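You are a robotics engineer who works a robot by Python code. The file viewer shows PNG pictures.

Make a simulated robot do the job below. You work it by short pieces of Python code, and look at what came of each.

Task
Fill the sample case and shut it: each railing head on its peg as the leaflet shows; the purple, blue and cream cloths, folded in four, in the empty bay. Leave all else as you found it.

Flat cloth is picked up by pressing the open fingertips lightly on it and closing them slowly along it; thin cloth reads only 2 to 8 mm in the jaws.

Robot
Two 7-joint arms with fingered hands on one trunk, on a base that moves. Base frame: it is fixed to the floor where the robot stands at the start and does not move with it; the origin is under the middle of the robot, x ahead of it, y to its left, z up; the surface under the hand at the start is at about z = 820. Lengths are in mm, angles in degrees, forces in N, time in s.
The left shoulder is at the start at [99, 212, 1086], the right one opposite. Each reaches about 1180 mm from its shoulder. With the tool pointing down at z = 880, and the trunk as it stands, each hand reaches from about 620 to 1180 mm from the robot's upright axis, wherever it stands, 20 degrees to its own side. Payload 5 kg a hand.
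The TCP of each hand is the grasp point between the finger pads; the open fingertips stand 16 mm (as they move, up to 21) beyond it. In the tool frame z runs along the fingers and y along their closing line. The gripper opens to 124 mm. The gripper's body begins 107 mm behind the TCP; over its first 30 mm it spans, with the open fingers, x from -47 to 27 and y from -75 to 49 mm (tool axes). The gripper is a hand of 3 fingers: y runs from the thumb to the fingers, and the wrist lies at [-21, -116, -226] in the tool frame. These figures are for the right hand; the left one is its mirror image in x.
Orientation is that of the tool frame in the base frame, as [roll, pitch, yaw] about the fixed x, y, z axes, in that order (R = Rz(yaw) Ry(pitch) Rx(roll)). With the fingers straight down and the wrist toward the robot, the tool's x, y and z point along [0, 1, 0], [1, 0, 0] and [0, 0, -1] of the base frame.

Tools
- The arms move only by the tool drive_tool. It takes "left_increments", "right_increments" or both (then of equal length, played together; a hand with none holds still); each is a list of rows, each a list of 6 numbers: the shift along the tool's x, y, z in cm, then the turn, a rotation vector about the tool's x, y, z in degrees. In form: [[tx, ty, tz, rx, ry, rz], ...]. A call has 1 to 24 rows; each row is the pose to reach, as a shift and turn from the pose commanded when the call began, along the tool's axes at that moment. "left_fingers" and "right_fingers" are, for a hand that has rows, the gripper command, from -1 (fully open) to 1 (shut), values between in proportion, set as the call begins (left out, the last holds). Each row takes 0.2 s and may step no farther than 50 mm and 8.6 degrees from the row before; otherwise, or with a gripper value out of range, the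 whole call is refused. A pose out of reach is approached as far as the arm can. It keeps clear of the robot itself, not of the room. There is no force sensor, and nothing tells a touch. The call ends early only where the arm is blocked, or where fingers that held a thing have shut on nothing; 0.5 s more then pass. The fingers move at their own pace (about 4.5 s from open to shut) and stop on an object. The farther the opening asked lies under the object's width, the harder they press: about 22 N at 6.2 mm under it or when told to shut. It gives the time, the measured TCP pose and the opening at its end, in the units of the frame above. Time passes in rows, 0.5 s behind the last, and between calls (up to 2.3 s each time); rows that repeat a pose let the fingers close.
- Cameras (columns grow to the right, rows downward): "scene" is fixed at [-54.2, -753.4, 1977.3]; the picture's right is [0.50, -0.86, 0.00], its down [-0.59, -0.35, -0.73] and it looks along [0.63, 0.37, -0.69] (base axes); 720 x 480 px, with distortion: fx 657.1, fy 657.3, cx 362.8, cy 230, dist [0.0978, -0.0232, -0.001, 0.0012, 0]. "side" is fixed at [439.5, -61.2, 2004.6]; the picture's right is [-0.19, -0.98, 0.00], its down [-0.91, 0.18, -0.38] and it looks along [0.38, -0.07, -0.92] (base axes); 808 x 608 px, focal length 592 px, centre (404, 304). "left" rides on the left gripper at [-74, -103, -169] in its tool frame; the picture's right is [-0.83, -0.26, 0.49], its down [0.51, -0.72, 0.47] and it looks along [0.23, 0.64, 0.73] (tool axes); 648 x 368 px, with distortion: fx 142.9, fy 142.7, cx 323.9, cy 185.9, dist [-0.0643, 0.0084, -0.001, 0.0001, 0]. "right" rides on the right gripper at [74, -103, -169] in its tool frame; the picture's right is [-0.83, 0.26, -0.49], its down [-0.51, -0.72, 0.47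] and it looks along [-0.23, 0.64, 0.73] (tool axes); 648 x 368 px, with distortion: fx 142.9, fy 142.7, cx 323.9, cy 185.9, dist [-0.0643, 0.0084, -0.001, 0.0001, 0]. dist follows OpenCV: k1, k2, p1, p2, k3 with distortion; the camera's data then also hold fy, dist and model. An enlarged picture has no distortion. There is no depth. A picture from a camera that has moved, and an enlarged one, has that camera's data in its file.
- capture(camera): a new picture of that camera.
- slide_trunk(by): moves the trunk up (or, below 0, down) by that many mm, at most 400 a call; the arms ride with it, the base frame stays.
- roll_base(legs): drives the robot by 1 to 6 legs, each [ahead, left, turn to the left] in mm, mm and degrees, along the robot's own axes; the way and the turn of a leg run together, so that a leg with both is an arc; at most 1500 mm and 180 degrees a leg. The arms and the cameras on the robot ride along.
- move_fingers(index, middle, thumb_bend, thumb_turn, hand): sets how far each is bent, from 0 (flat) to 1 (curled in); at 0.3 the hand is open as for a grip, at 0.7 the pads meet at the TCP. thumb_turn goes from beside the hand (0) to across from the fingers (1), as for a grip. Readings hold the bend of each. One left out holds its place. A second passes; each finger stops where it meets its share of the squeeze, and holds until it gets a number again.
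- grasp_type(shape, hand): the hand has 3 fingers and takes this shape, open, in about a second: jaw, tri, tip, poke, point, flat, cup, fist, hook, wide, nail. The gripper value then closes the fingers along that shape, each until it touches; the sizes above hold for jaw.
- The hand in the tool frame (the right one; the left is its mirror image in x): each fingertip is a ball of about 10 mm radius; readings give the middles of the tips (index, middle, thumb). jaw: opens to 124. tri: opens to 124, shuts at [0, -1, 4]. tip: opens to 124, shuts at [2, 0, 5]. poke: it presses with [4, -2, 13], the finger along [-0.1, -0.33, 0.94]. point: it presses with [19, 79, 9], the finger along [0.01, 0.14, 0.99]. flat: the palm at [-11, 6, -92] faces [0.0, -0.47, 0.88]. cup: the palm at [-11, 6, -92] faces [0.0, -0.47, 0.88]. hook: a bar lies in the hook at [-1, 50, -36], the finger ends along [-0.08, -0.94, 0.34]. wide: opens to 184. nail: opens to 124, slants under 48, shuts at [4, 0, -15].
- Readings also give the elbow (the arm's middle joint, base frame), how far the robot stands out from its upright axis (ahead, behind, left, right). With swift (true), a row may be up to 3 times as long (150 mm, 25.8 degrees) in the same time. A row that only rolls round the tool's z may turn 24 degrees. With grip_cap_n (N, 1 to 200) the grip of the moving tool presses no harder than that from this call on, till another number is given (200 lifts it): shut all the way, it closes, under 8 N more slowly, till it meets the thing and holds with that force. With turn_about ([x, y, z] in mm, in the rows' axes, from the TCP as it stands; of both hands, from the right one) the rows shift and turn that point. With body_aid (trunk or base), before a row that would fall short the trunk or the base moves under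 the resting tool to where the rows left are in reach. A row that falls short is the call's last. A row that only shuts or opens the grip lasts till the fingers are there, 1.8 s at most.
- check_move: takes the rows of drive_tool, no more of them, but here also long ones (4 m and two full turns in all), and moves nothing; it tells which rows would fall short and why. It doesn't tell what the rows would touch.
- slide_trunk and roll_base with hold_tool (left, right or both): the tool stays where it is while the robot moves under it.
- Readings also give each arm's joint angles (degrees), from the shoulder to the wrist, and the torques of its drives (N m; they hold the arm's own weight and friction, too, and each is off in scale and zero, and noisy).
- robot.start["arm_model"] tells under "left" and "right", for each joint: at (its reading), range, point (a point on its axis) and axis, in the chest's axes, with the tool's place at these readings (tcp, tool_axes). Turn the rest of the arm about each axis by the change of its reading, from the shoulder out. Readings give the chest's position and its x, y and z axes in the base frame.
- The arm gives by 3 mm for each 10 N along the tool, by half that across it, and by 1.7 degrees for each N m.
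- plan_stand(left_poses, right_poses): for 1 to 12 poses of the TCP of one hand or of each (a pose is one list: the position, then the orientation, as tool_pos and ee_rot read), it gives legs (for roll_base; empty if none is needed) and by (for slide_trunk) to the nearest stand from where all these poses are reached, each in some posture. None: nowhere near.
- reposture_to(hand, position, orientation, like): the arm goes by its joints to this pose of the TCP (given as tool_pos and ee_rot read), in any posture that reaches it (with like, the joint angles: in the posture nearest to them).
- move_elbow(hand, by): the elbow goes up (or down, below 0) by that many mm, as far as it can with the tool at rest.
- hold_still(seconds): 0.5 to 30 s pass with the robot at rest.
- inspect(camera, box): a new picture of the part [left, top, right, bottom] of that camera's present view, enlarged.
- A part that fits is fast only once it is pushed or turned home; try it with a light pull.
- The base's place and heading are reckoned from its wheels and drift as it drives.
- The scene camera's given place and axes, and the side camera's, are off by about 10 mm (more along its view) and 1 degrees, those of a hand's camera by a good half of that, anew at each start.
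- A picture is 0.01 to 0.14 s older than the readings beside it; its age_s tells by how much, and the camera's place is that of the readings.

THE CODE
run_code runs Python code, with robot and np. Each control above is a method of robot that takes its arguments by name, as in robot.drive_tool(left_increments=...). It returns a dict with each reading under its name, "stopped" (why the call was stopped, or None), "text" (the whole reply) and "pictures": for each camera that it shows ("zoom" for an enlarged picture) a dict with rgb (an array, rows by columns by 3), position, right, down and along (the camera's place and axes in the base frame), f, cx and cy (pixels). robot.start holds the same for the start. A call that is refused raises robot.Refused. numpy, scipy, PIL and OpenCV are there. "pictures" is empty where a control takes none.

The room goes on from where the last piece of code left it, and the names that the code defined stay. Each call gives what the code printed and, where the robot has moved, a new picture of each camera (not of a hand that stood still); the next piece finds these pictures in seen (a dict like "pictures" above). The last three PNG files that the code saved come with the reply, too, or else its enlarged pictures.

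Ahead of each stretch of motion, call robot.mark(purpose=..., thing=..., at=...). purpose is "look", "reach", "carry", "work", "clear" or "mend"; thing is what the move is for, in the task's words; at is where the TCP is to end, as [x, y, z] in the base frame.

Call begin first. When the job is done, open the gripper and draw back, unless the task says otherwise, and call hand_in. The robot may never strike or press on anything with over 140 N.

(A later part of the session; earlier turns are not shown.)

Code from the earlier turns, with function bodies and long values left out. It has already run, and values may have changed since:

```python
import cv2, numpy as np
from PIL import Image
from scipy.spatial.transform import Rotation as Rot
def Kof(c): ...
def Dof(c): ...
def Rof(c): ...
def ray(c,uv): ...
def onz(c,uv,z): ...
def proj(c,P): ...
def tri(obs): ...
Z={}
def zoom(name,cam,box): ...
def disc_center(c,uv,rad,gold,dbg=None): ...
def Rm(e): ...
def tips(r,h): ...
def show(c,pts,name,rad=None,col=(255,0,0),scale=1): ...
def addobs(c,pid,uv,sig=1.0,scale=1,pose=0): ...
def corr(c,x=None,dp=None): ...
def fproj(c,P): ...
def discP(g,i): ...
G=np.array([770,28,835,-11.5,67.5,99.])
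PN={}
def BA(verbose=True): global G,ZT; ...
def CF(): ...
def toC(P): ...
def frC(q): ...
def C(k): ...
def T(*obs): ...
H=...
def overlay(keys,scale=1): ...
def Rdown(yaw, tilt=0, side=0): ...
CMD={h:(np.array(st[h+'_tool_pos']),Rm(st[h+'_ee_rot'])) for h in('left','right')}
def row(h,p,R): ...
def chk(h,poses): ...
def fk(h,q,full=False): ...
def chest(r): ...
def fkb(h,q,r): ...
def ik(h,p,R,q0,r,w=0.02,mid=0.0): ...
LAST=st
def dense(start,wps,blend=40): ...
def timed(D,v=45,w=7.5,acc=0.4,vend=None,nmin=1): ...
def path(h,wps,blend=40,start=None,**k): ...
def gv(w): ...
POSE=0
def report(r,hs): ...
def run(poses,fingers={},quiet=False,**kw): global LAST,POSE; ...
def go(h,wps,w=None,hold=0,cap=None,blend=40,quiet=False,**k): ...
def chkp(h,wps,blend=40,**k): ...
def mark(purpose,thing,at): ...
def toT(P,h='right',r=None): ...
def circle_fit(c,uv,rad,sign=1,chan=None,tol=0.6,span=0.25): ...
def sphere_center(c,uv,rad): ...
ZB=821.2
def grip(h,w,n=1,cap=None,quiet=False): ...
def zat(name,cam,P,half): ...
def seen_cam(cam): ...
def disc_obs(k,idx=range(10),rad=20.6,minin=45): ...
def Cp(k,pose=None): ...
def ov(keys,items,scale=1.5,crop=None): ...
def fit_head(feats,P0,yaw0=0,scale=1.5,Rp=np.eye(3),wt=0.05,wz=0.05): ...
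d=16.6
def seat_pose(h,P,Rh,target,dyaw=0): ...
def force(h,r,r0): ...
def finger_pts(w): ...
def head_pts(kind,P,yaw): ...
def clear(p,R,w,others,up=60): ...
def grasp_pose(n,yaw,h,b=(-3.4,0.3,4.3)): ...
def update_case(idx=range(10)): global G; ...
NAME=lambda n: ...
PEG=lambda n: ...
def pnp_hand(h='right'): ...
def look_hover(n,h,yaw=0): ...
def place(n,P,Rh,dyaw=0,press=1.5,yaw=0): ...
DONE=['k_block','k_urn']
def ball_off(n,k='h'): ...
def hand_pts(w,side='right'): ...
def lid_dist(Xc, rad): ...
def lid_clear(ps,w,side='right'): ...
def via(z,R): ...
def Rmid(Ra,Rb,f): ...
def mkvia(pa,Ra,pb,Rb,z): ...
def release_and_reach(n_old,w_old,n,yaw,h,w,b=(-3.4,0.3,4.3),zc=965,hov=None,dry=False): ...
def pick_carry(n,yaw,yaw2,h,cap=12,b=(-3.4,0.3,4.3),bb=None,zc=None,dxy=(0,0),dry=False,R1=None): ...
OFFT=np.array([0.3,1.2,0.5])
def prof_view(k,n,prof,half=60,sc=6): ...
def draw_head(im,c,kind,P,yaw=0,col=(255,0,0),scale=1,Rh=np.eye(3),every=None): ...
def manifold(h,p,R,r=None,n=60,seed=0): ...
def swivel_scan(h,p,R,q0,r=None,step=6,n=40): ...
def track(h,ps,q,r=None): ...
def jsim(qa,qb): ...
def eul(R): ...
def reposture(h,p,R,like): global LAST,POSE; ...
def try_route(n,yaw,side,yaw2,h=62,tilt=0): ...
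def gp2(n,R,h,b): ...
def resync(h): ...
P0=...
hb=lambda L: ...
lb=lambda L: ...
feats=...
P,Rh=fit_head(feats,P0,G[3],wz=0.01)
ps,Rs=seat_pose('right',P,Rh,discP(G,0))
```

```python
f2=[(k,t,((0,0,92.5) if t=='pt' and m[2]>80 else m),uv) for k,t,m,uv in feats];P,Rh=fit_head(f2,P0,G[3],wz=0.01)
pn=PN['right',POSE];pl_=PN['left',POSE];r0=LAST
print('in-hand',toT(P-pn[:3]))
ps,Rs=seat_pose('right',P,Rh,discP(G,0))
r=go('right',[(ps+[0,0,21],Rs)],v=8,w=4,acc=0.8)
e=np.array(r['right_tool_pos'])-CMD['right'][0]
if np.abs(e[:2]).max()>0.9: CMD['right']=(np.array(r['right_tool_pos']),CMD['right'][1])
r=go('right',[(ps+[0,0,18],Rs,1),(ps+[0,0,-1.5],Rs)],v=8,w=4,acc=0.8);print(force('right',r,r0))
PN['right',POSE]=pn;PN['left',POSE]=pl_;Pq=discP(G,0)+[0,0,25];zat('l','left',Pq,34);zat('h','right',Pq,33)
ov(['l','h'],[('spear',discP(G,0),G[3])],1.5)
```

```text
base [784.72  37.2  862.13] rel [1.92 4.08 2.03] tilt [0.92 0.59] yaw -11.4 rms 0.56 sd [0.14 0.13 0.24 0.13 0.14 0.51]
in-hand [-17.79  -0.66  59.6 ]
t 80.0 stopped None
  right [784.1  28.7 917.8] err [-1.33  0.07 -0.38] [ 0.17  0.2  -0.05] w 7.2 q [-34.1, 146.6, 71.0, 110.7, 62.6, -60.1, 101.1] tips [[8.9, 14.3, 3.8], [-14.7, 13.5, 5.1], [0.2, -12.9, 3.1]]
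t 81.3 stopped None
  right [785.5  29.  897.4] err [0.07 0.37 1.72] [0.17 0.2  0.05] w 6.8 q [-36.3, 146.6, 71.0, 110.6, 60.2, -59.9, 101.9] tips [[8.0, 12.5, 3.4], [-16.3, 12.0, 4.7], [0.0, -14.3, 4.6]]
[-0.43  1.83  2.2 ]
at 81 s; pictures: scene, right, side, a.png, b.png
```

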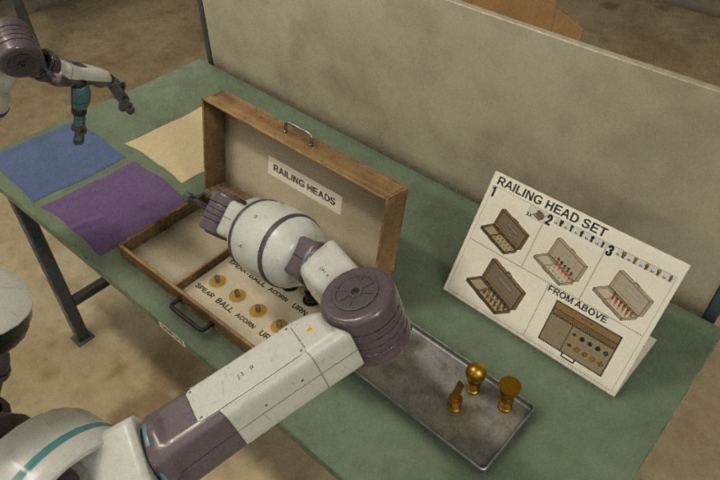

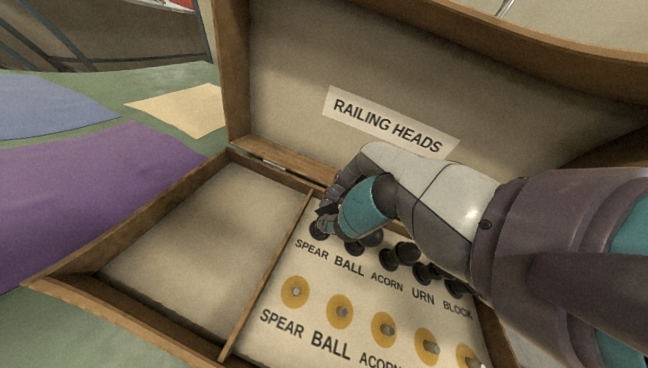

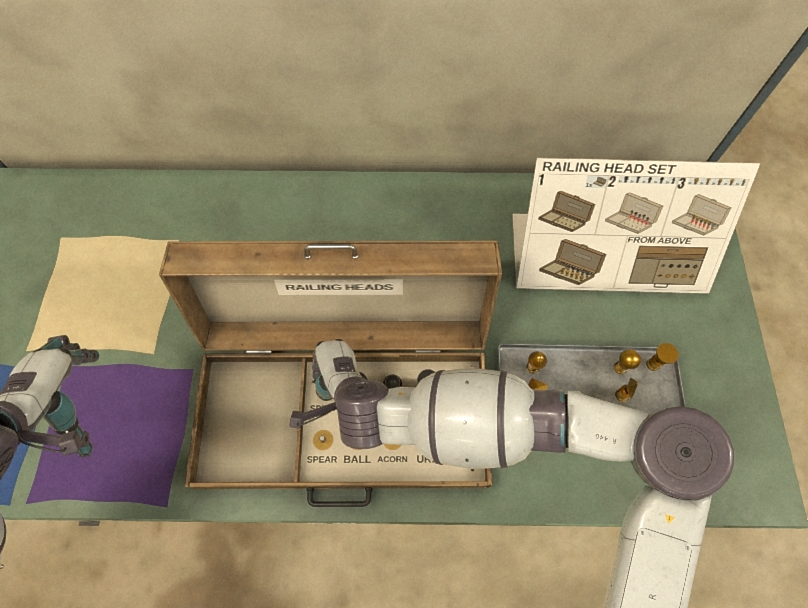

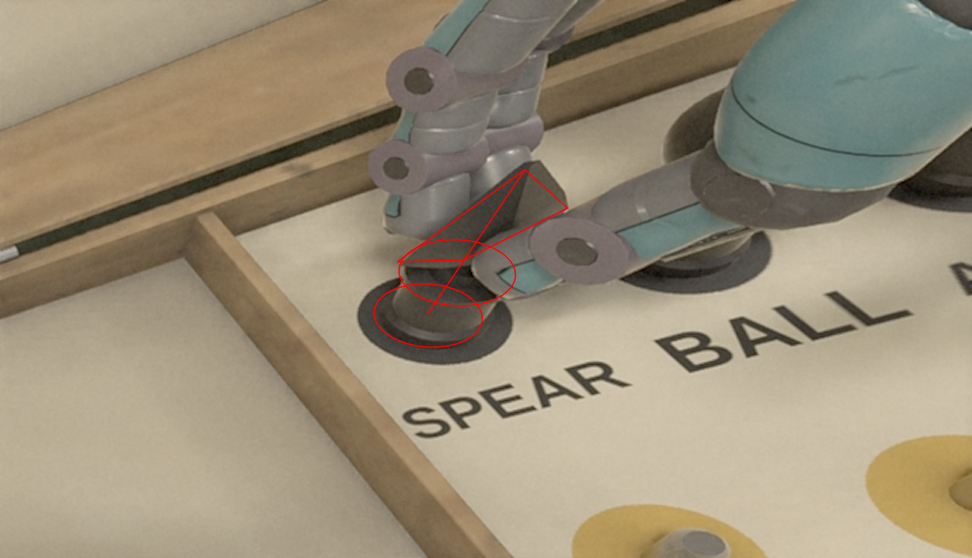

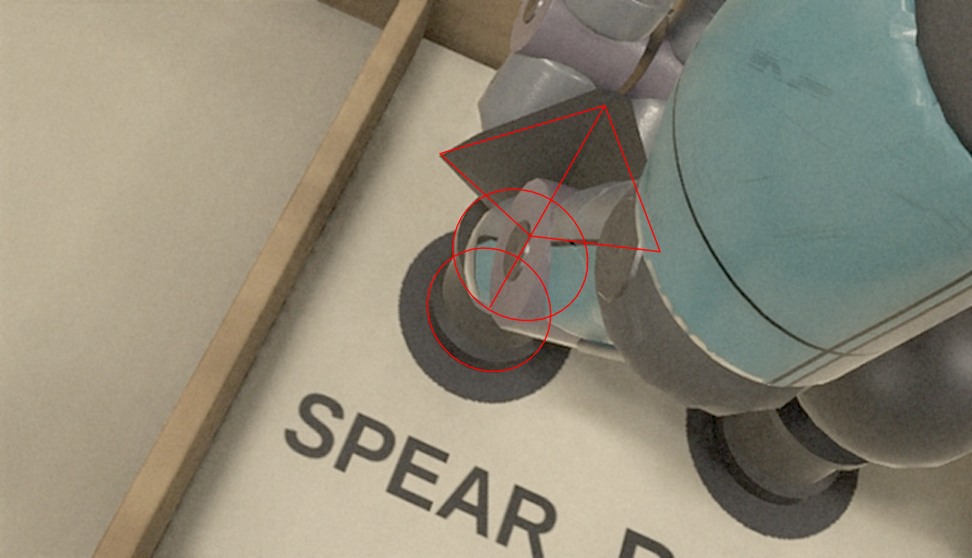

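```python
def soft_sync(h,k=0.6,kr=0.3):
    p,R=CMD[h];pm=np.array(LAST[h+'_tool_pos']);Rm_=Rm(LAST[h+'_ee_rot'])
    CMD[h]=(p+k*(pm-p),Rot.from_rotvec(kr*Rot.from_matrix(Rm_@R.T).as_rotvec()).as_matrix()@R)
def release_and_reach(n_old,w_need,n,Rg,h,w,b=(-3.4,0.3,4.3),zc=965,dry=False):
    p0,R0=CMD['right'];pg=gp2(n,Rg,h,b);hov=ZB+{'ball':78,'urn':75,'acorn':74,'block':69,'spear':90}[n[2:]]+24-pg[2]
    wp=[(np.array([p0[0],p0[1],zc]),R0,22)]+mkvia(p0,R0,pg,Rg,zc)+[(np.array([pg[0],pg[1],zc]),Rg,25),(pg+[0,0,hov],Rg)]
    ps=path('right',wp);lc=lid_clear(ps[2:],w);print('lid',lc,len(ps))
    c=chkp('right',wp+[(pg,Rg)])
    if dry: return
    assert lc>14 and 'every row' in c['text']
    k=int(np.ceil((w_need-LAST['right_grip_width'])/27/0.2))+1
    mark('clear',NAME(n_old),[p0[0],p0[1],zc]);run({'right':[CMD['right']]*k},{'right':gv(w)},quiet=True) if k>9 else None
    mark('reach',NAME(n),pg) if k>9 else None
    if k>9: r=run({'right':ps})
    else:
        run({'right':[CMD['right']]},{'right':gv(min(w,w_need+4))},quiet=True)
        mark('reach',NAME(n),pg);r=run({'right':ps},{'right':gv(w)})
    soft_sync('right')
    zat('h','right',[*H[n][:2],870],40);zat('c','scene',discP(G,PEG(n_old))+[0,0,30],50)
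    PN['right',POSE]=np.r_[OFFT,0,0,0];update_case()
    ov(['h','c'],[(n_old[2:],discP(G,PEG(n_old)),G[3]+(45 if 'block' in n_old else 0))]+[(m[2:],[*H[m][:2],ZB],H[m][2]) for m in H if m not in DONE],1.5);return r
DONE.append('k_spear');OFFT=np.array([-0.5,1.8,0.3])
r=release_and_reach('k_spear',18,'g_block',Rdown(54),48,50,b=(-3,0,4.5),zc=972)
```

```text
lid 29.9 14
15 rows: every row is in reach
t 86.0 stopped None
  right [ 690.6 -377.3  913.8] err [-0.53  0.09 -0.4 ] [ 0.12  0.16 -0.1 ] w 46.5 q [-35.1, 103.3, 74.4, 106.6, 112.1, -58.2, -29.2] tips [[7.9, 34.5, 5.0], [-16.4, 34.6, 4.0], [0.2, -35.9, 3.8]]
case [0, 1, 2, 3, 4, 5, 6, 7, 8, 9] moved [-0.12  0.11  0.04] rms 0.02
at 86 s; pictures: scene, right, side, a.png, b.png
```

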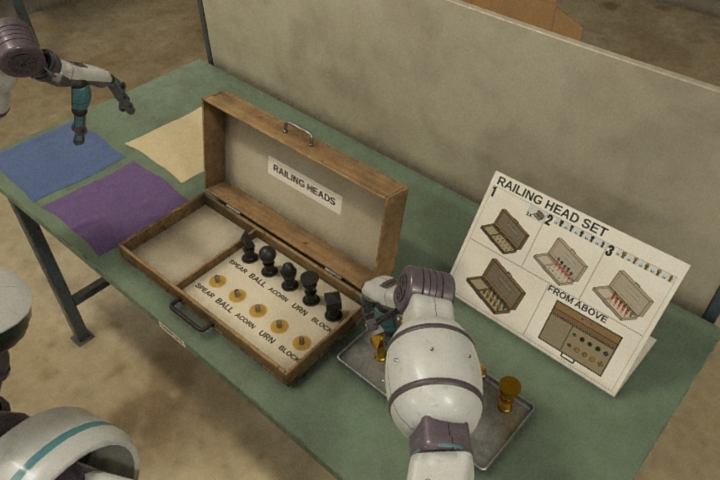

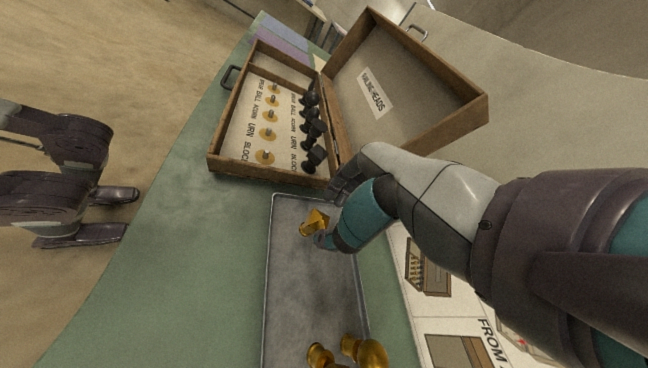

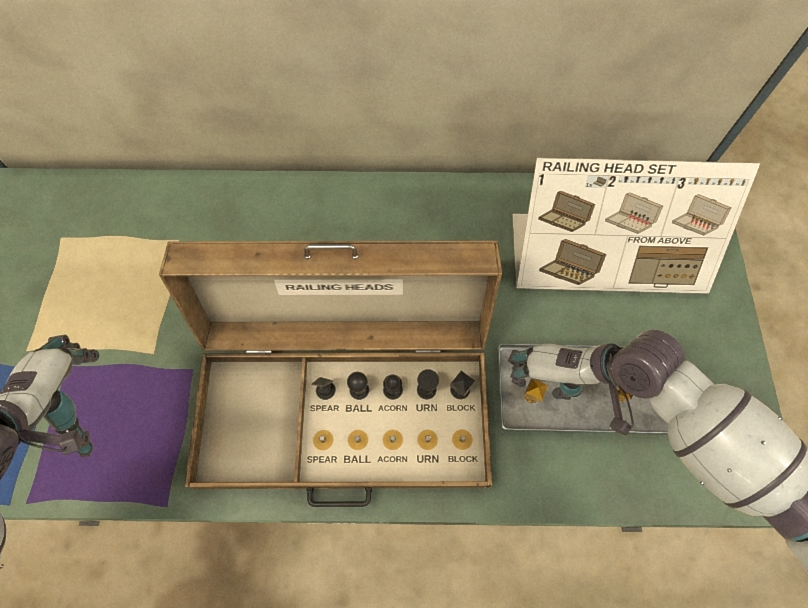

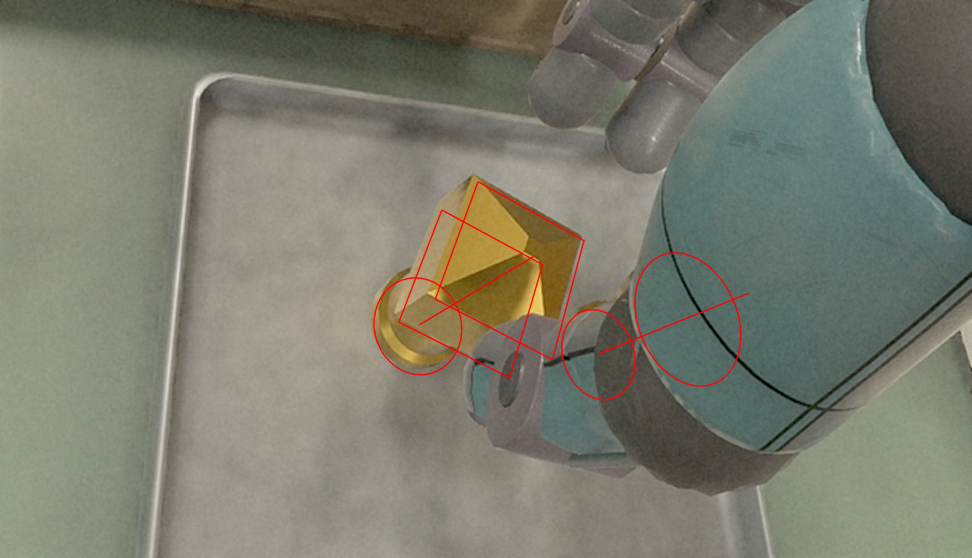

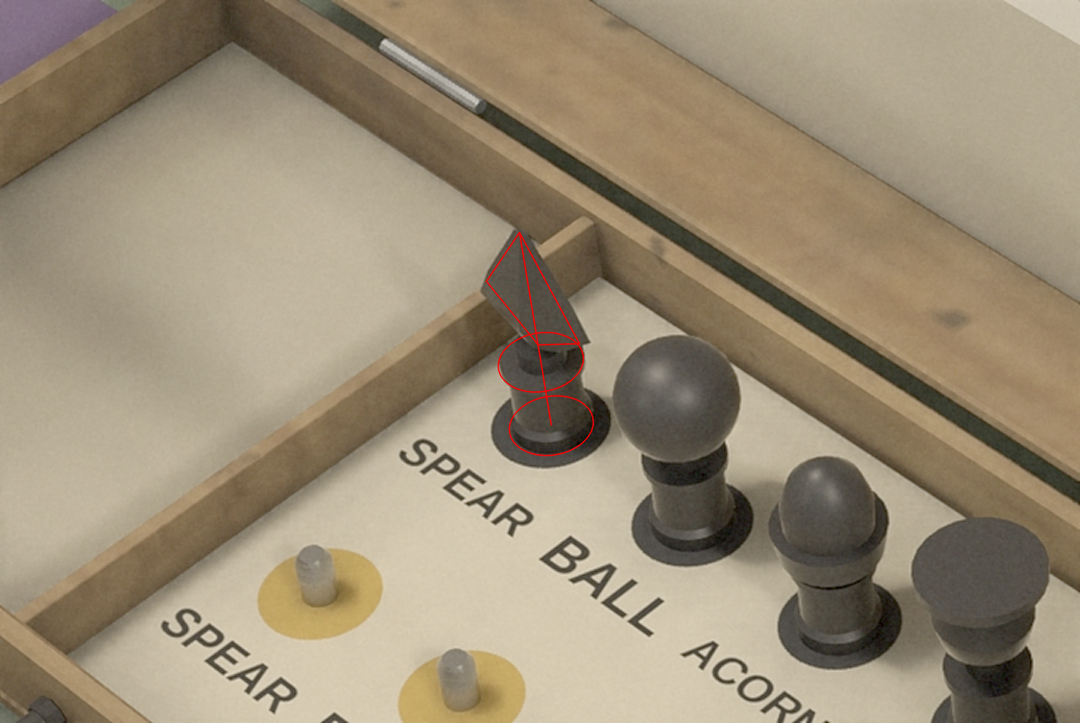

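```python
c=Cp('h');Rb=Rot.from_euler('z',54,degrees=True).as_matrix();Pb=np.array([*H['g_block'][:2],ZB])
dd=np.mean([onz(c,np.array(uv)/1.5,ZB+59)-(Pb+Rb@m) for uv,m in [((474,175),(d,d,59)),((583,237),(d,-d,59)),((429,294),(-d,d,59))]],0);print(dd)
OFFP=np.array([-2.0,2.0,-0.3])
pick_carry('g_block',54,G[3]+45,48,b=(-3,0,4.5),dxy=dd[:2],dry=True)
r=pick_carry('g_block',54,G[3]+45,48,b=(-3,0,4.5),dxy=dd[:2]);soft_sync('right')
P0=look_hover('g_block',48,G[3]+45)
```

```text
[-0.6   1.47  0.  ]
lid 71.9 10
12 rows: every row is in reach
lid 71.9 10
t 88.7 stopped None
  right [ 690.7 -376.1  873.6] err [ 0.17 -0.18  0.2 ] [ 0.12  0.16 -0.2 ] w 27.4 q [-37.2, 103.3, 71.8, 107.0, 111.0, -54.0, -30.3] tips [[8.4, 21.6, 5.3], [-15.7, 22.6, 4.9], [-0.4, -27.3, 4.2]]
t 91.1 stopped None
  right [ 632.5 -215.7  913.2] err [0.13 0.3  0.31] [-0.11  0.17 -0.01] w 27.3 q [-29.1, 109.9, 69.7, 129.1, 81.3, -53.9, 29.1] tips [[8.4, 21.6, 5.3], [-15.7, 22.6, 4.9], [-0.4, -27.3, 4.2]]
case [0, 1, 2, 3, 5, 6, 7, 8] moved [ 0. -0. -0.] rms 0.03
pnp [0, 1, 2, 5, 6, 7, 8, 9] [-2.18  2.28  0.13  0.06  0.    0.13] rms 0.2
at 91 s; pictures: scene, right, side, a.png, b.png
```

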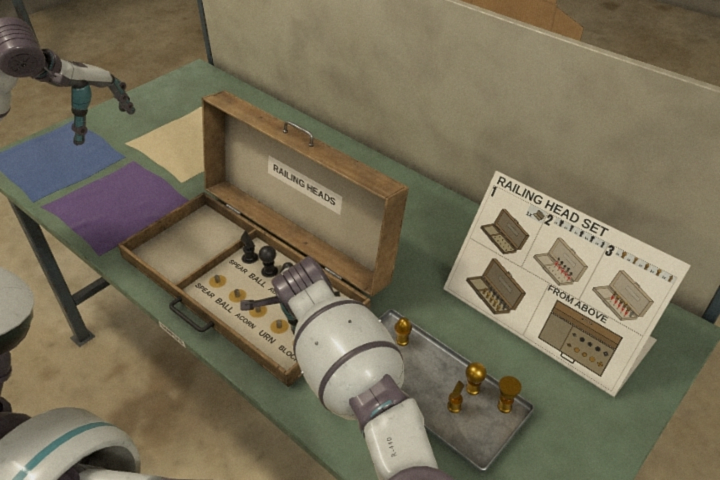

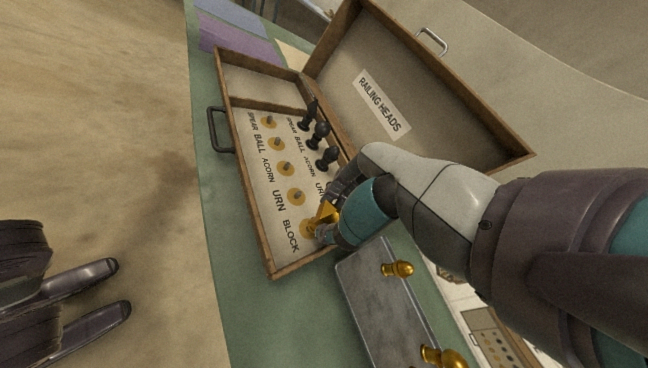

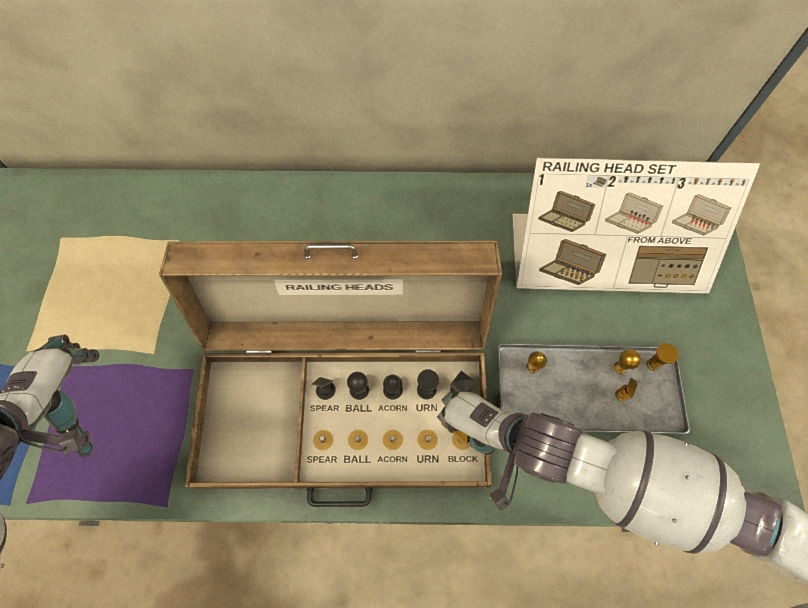

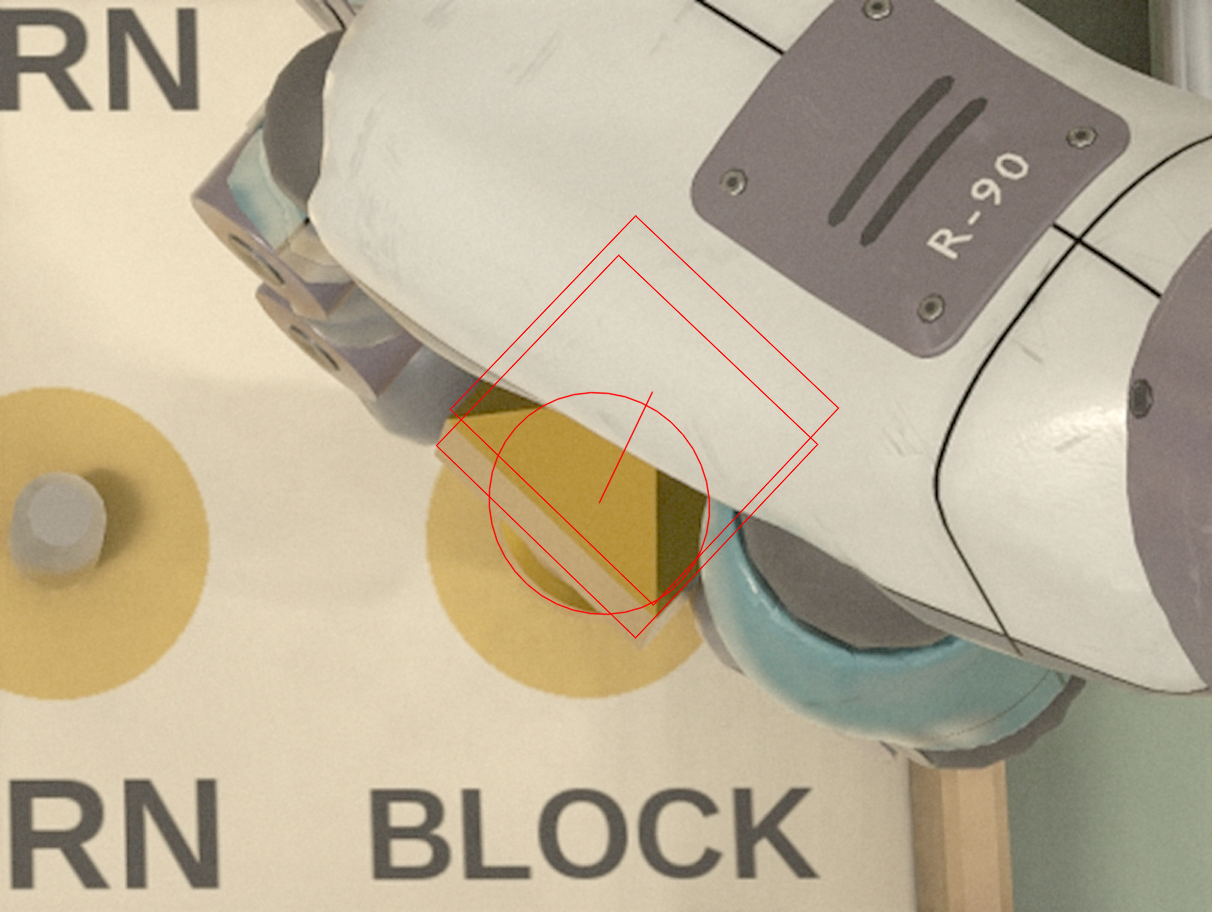

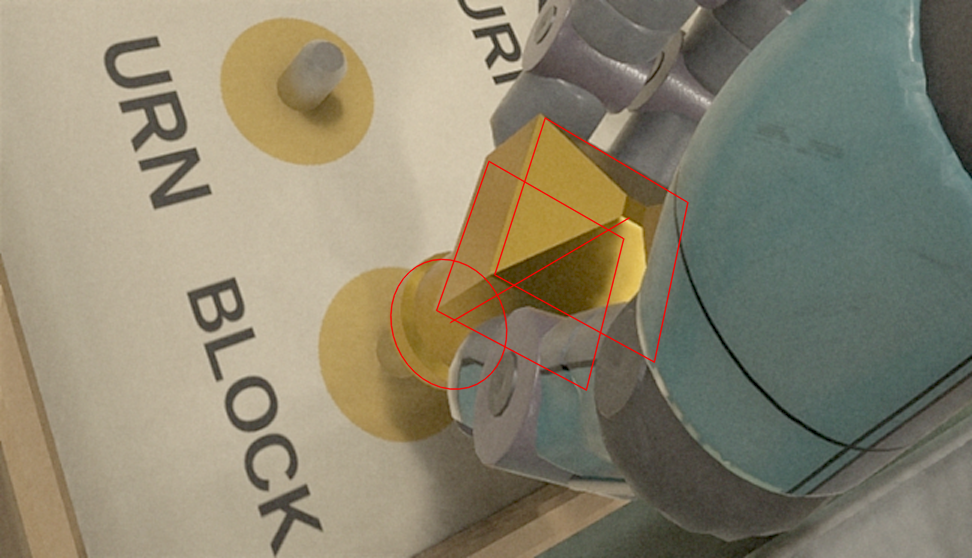

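```python
feats=[('s','pt',(d,d,59),(445,420)),('s','pt',(d,d,37),(434,455)),('s','pt',(-d,d,59),(656,617)),('s','pt',(-d,d,37),(641,648)),
('h','pt',(d,d,59),(540,114)),('h','pt',(d,d,37),(485,157)),('h','pt',(-d,d,59),(492,274)),('h','pt',(-d,d,37),(436,310)),('h','ring',(0,14),[(391,315),(415,372),(445,388)])]
P,Rh=fit_head(feats,P0,G[3]+45,wz=0.01)
r=place('g_block',P,Rh,yaw=G[3]+45,press=2)
```

```text
base [ 631.38 -216.17  862.15] rel [-0.92  0.15  2.05] tilt [-0.74 -0.47] yaw 35.3 rms 0.19 sd [0.27 0.27 0.37 0.31 0.25 0.32]
in-hand base [-2.87 -0.48 51.19]
t 92.6 stopped None
  right [ 634.3 -216.8  885. ] err [ 0.51 -0.18  1.99] [-0.15  0.09 -0.  ] w 27.6 q [-30.9, 109.8, 67.6, 128.8, 78.9, -51.0, 29.6] tips [[7.9, 20.6, 4.7], [-16.3, 21.7, 3.9], [-0.4, -27.3, 4.2]]
force [1.53 0.01 3.5 ]
at 93 s; pictures: scene, right, side, a.png
```

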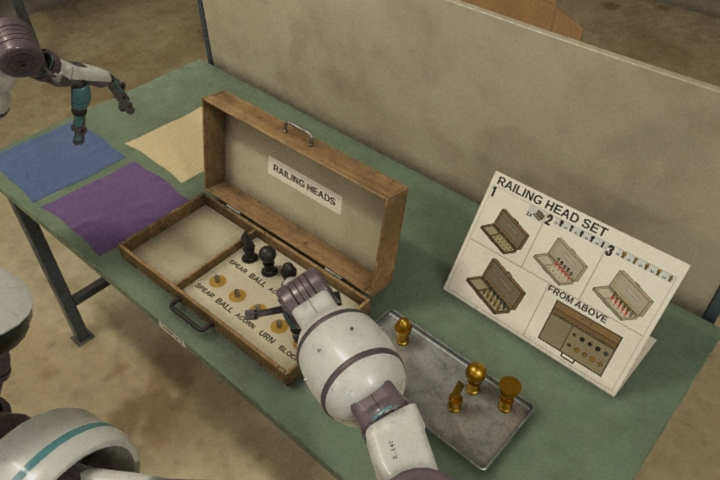

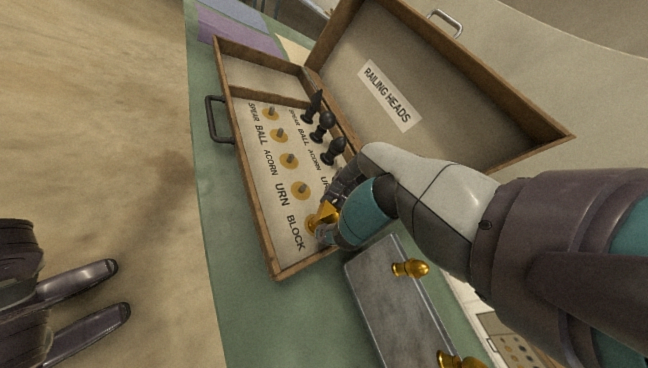

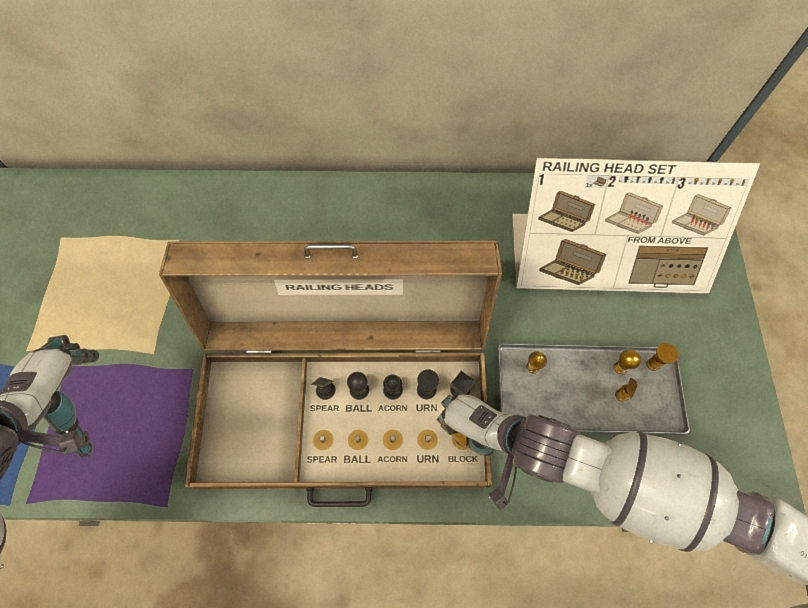

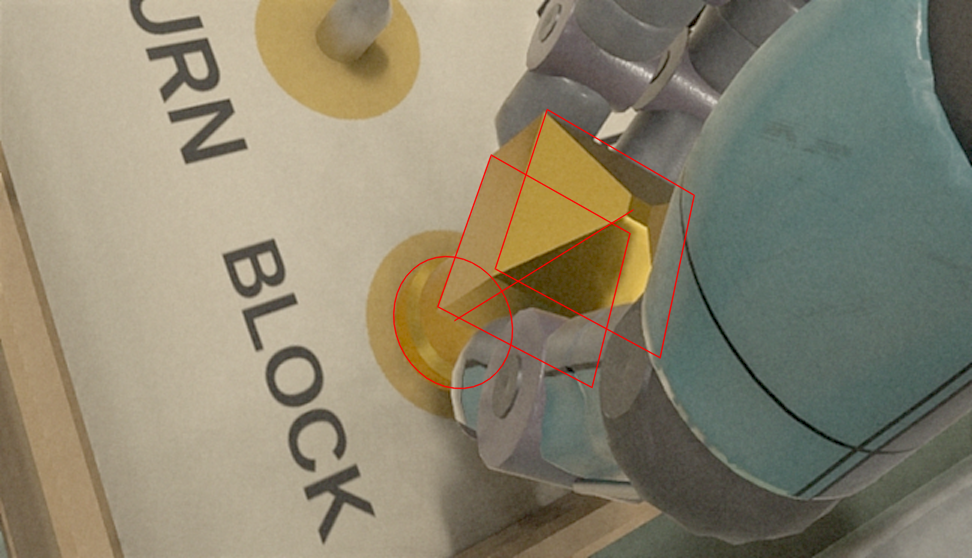

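```python
DONE.append('g_block');OFFT=np.array([0.6,0.6,0.6])
r=release_and_reach('g_block',40,'g_urn',Rdown(5),61,55)
zat('s','side',[*H['g_urn'][:2],890],36);Image.fromarray(Z['s']['rgb']).save('c.png')
```

```text
lid 96.4 14
15 rows: every row is in reach
t 97.1 stopped None
  right [ 707.8 -641.2  920.5] err [-0.44  0.33  0.3 ] [ 0.21 -0.08 -0.1 ] w 54.5 q [-23.4, 92.7, 65.0, 94.1, 90.8, -58.3, 1.9] tips [[8.4, 37.7, 5.5], [-16.5, 36.9, 5.1], [-0.2, -37.8, 2.1]]
case [0, 1, 2, 3, 4, 5, 6, 7, 8, 9] moved [-0.   -0.    0.02] rms 0.09
at 97 s; pictures: scene, right, side, a.png, b.png, c.png
```

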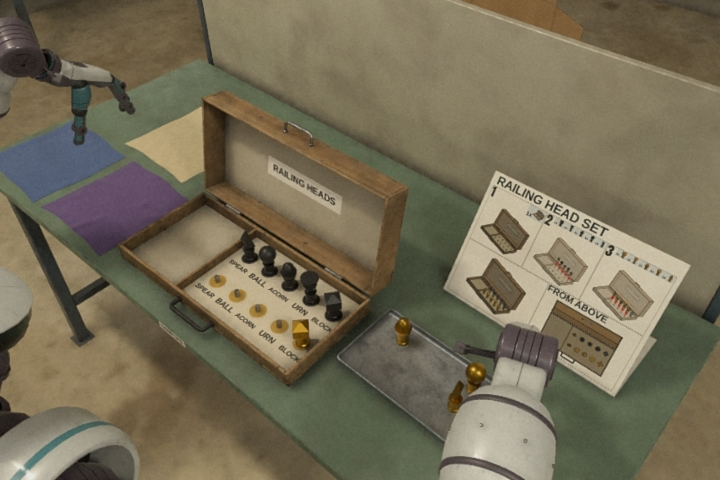

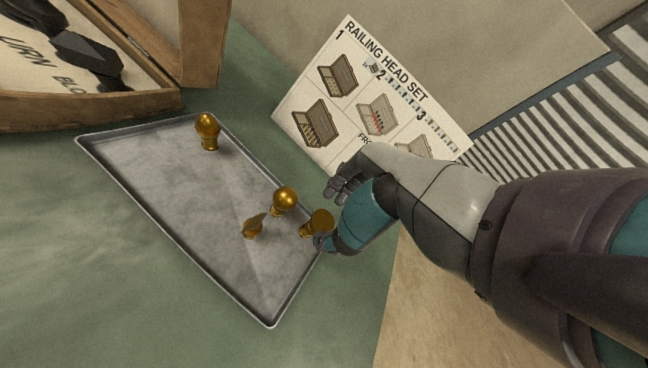

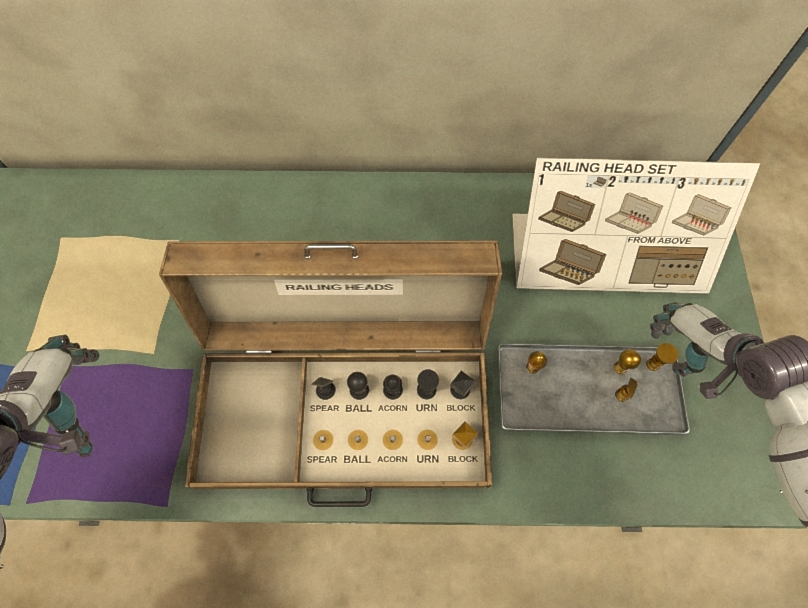

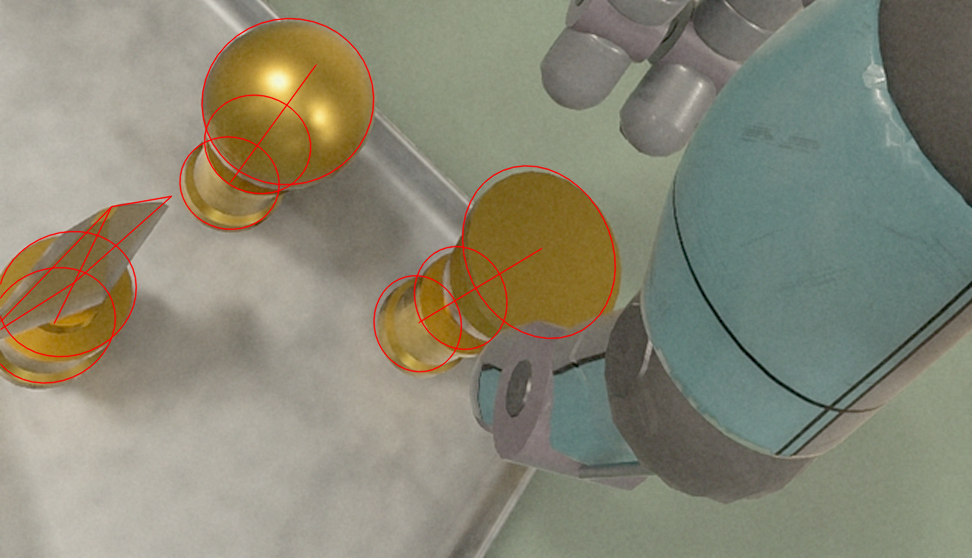

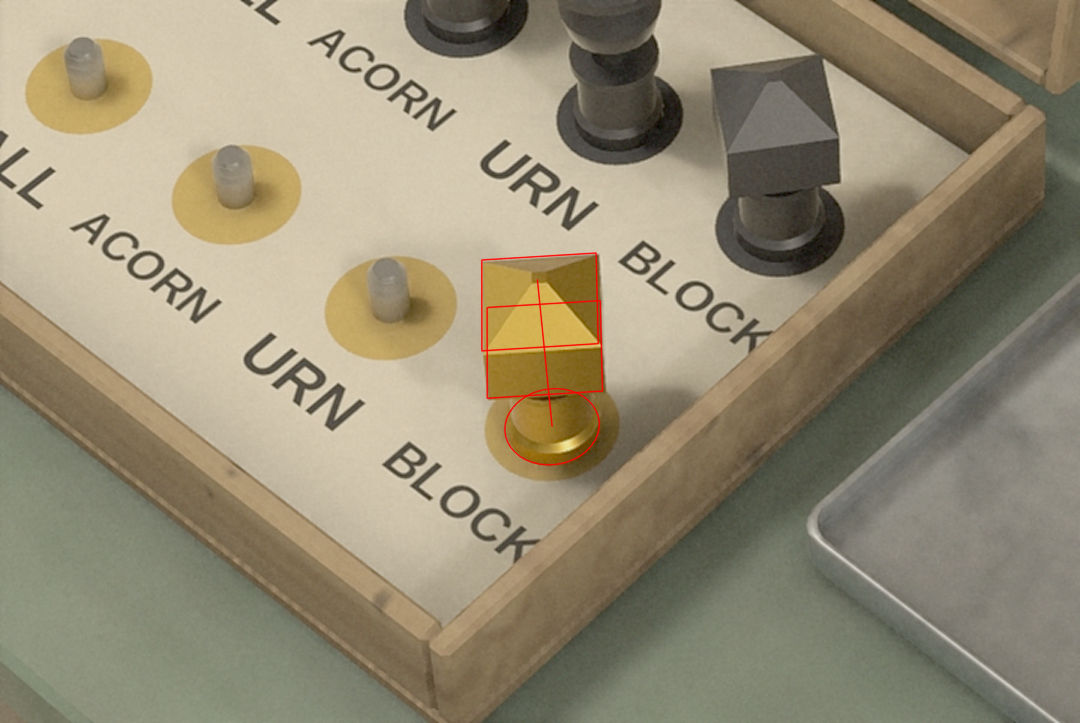

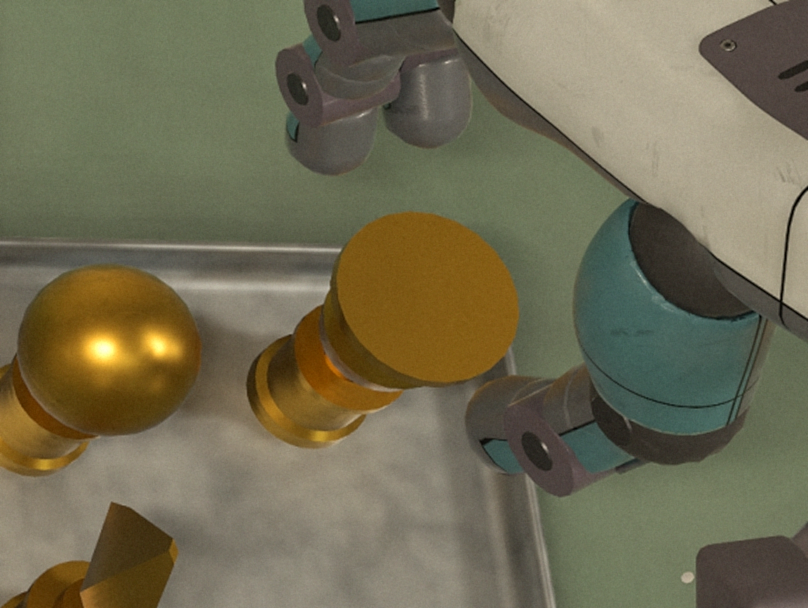

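```python
c=Cp('h');Pb=np.array([*H['g_urn'][:2],ZB+75]);dd=onz(c,proj(c,Pb)+np.array([5,4.5])/1.5,ZB+75)-Pb;print(dd)
c_=pick_carry('g_urn',5,36,61,dxy=dd[:2],dry=True);assert 'every row' in c_['text']
r=pick_carry('g_urn',5,36,61,dxy=dd[:2]);soft_sync('right')
P0=look_hover('g_urn',61)
```

```text
[-0.28 -1.6   0.  ]
lid 95.3 18
19 rows: every row is in reach
lid 95.3 18
t 100.7 stopped None
  right [ 708.4 -643.6  886.2] err [ 0.44 -0.47  0.3 ] [ 0.11 -0.09 -0.1 ] w 21.1 q [-24.7, 92.3, 62.9, 94.3, 90.3, -54.8, 1.7] tips [[9.4, 16.1, 4.6], [-16.5, 15.0, 4.6], [0.0, -26.1, 3.4]]
t 104.8 stopped None
  right [ 645.3 -149.6  924.5] err [ 0.51 -0.77 -1.19] [ 0.06 -0.08 -0.2 ] w 19.8 q [-29.4, 118.6, 70.7, 128.0, 79.5, -53.2, 36.2] tips [[9.4, 16.1, 4.6], [-14.8, 13.1, 4.3], [0.0, -26.1, 3.4]]
case [0, 1, 2, 4, 5, 6, 7] moved [ 0.02  0.   -0.03] rms 0.03
pnp [0, 1, 5, 6, 7, 8, 9] [-2.38  3.11  0.57  0.03 -0.01  0.15] rms 0.1
at 105 s; pictures: scene, right, side, a.png, b.png
```

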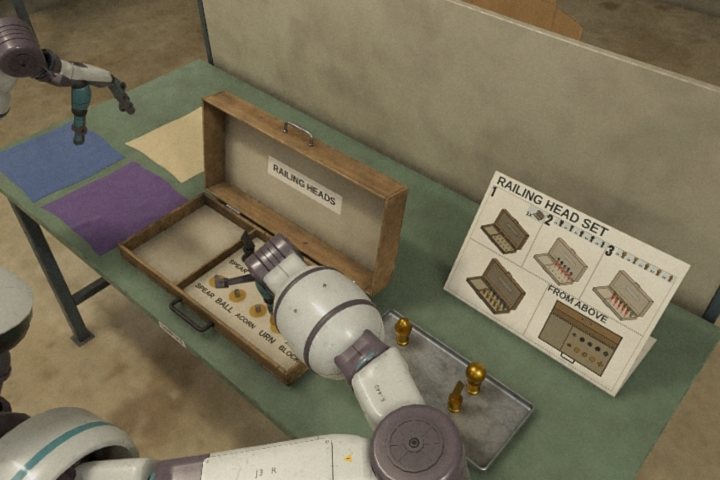

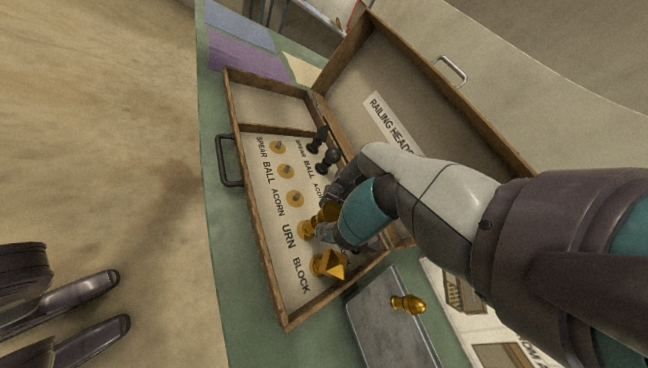

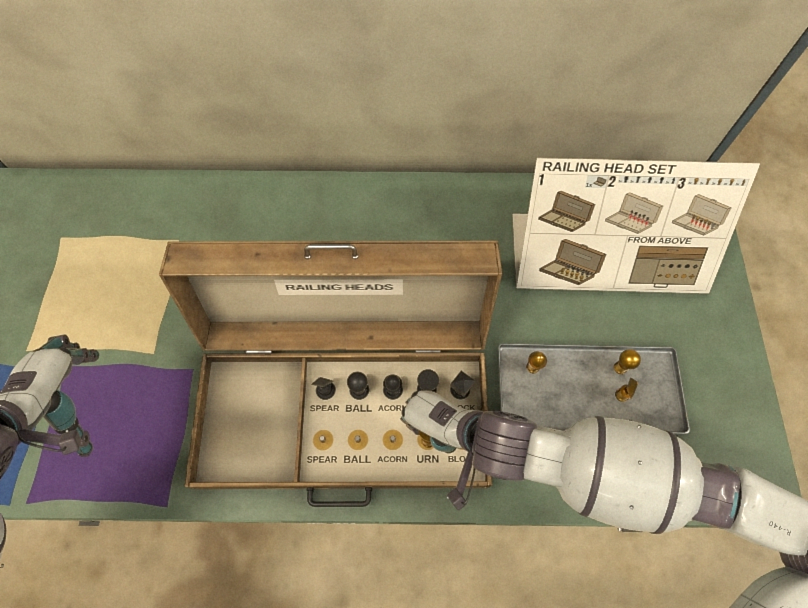

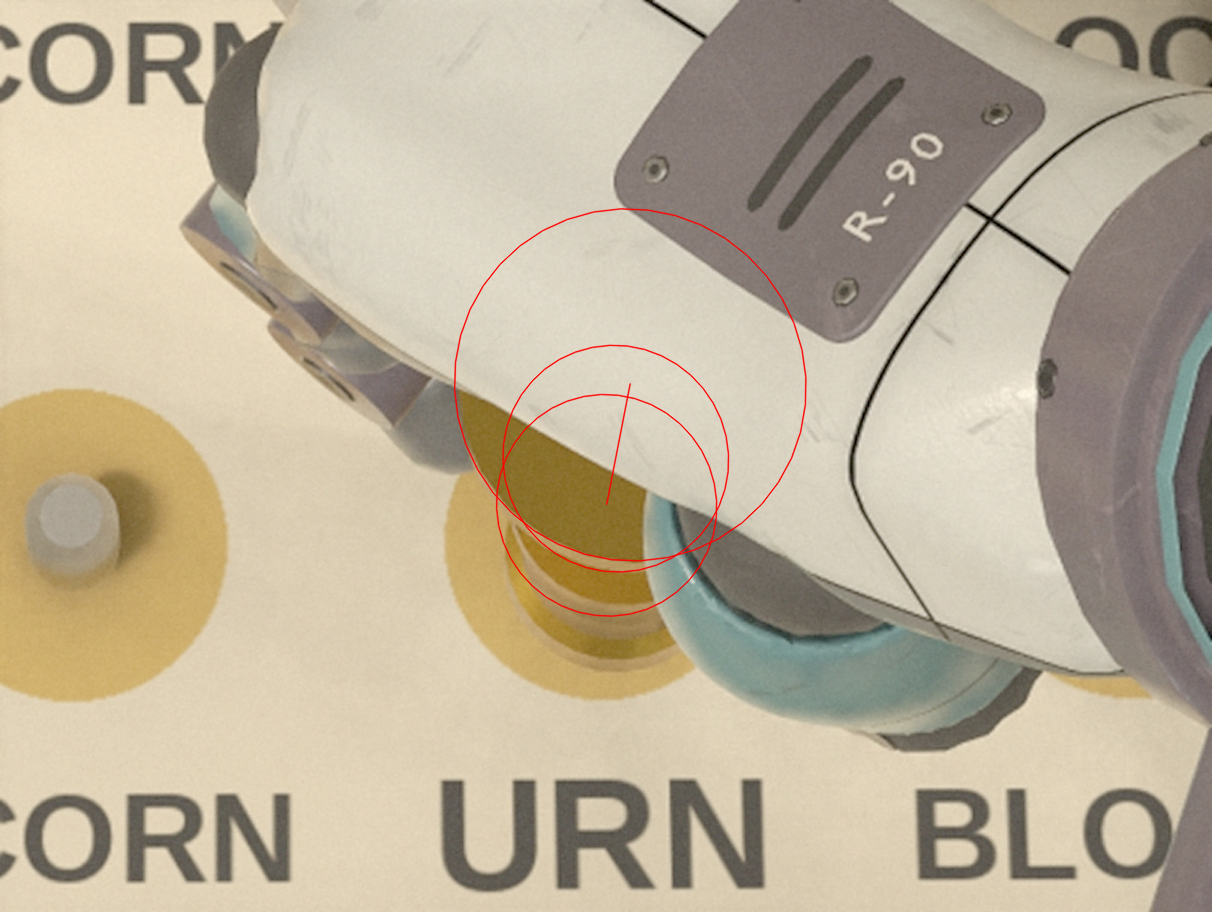

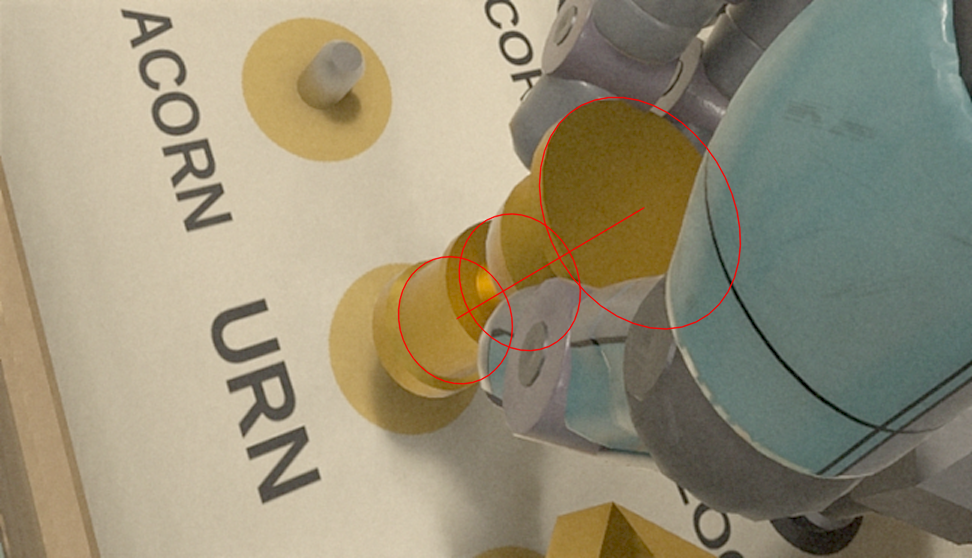

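```python
feats=[('s','ring',(0,14),[(505,570),(525,625),(565,660),(615,671),(670,660)]),('s','ring',(75,21),[(459,395),(475,468),(520,528),(575,556),(630,562)]),
('h','ring',(0,14),[(373,325),(385,290),(385,368),(415,392),(448,397)]),('h','ring',(75,21),[(542,175),(555,125),(585,102),(625,99),(665,115),(552,232),(580,280)])]
P,Rh=fit_head(feats,P0,wz=0.01)
ov(['s','h'],[('urn',P,0,Rh)])
```

```text
base [ 637.63 -148.65  861.45] rel [-7.58  0.51  1.36] tilt [0.26 4.92] yaw 3.6 rms 0.21 sd [ 0.18  0.14  0.38  0.15  0.15 25.97]
at 105 s; pictures: a.png, b.png
```

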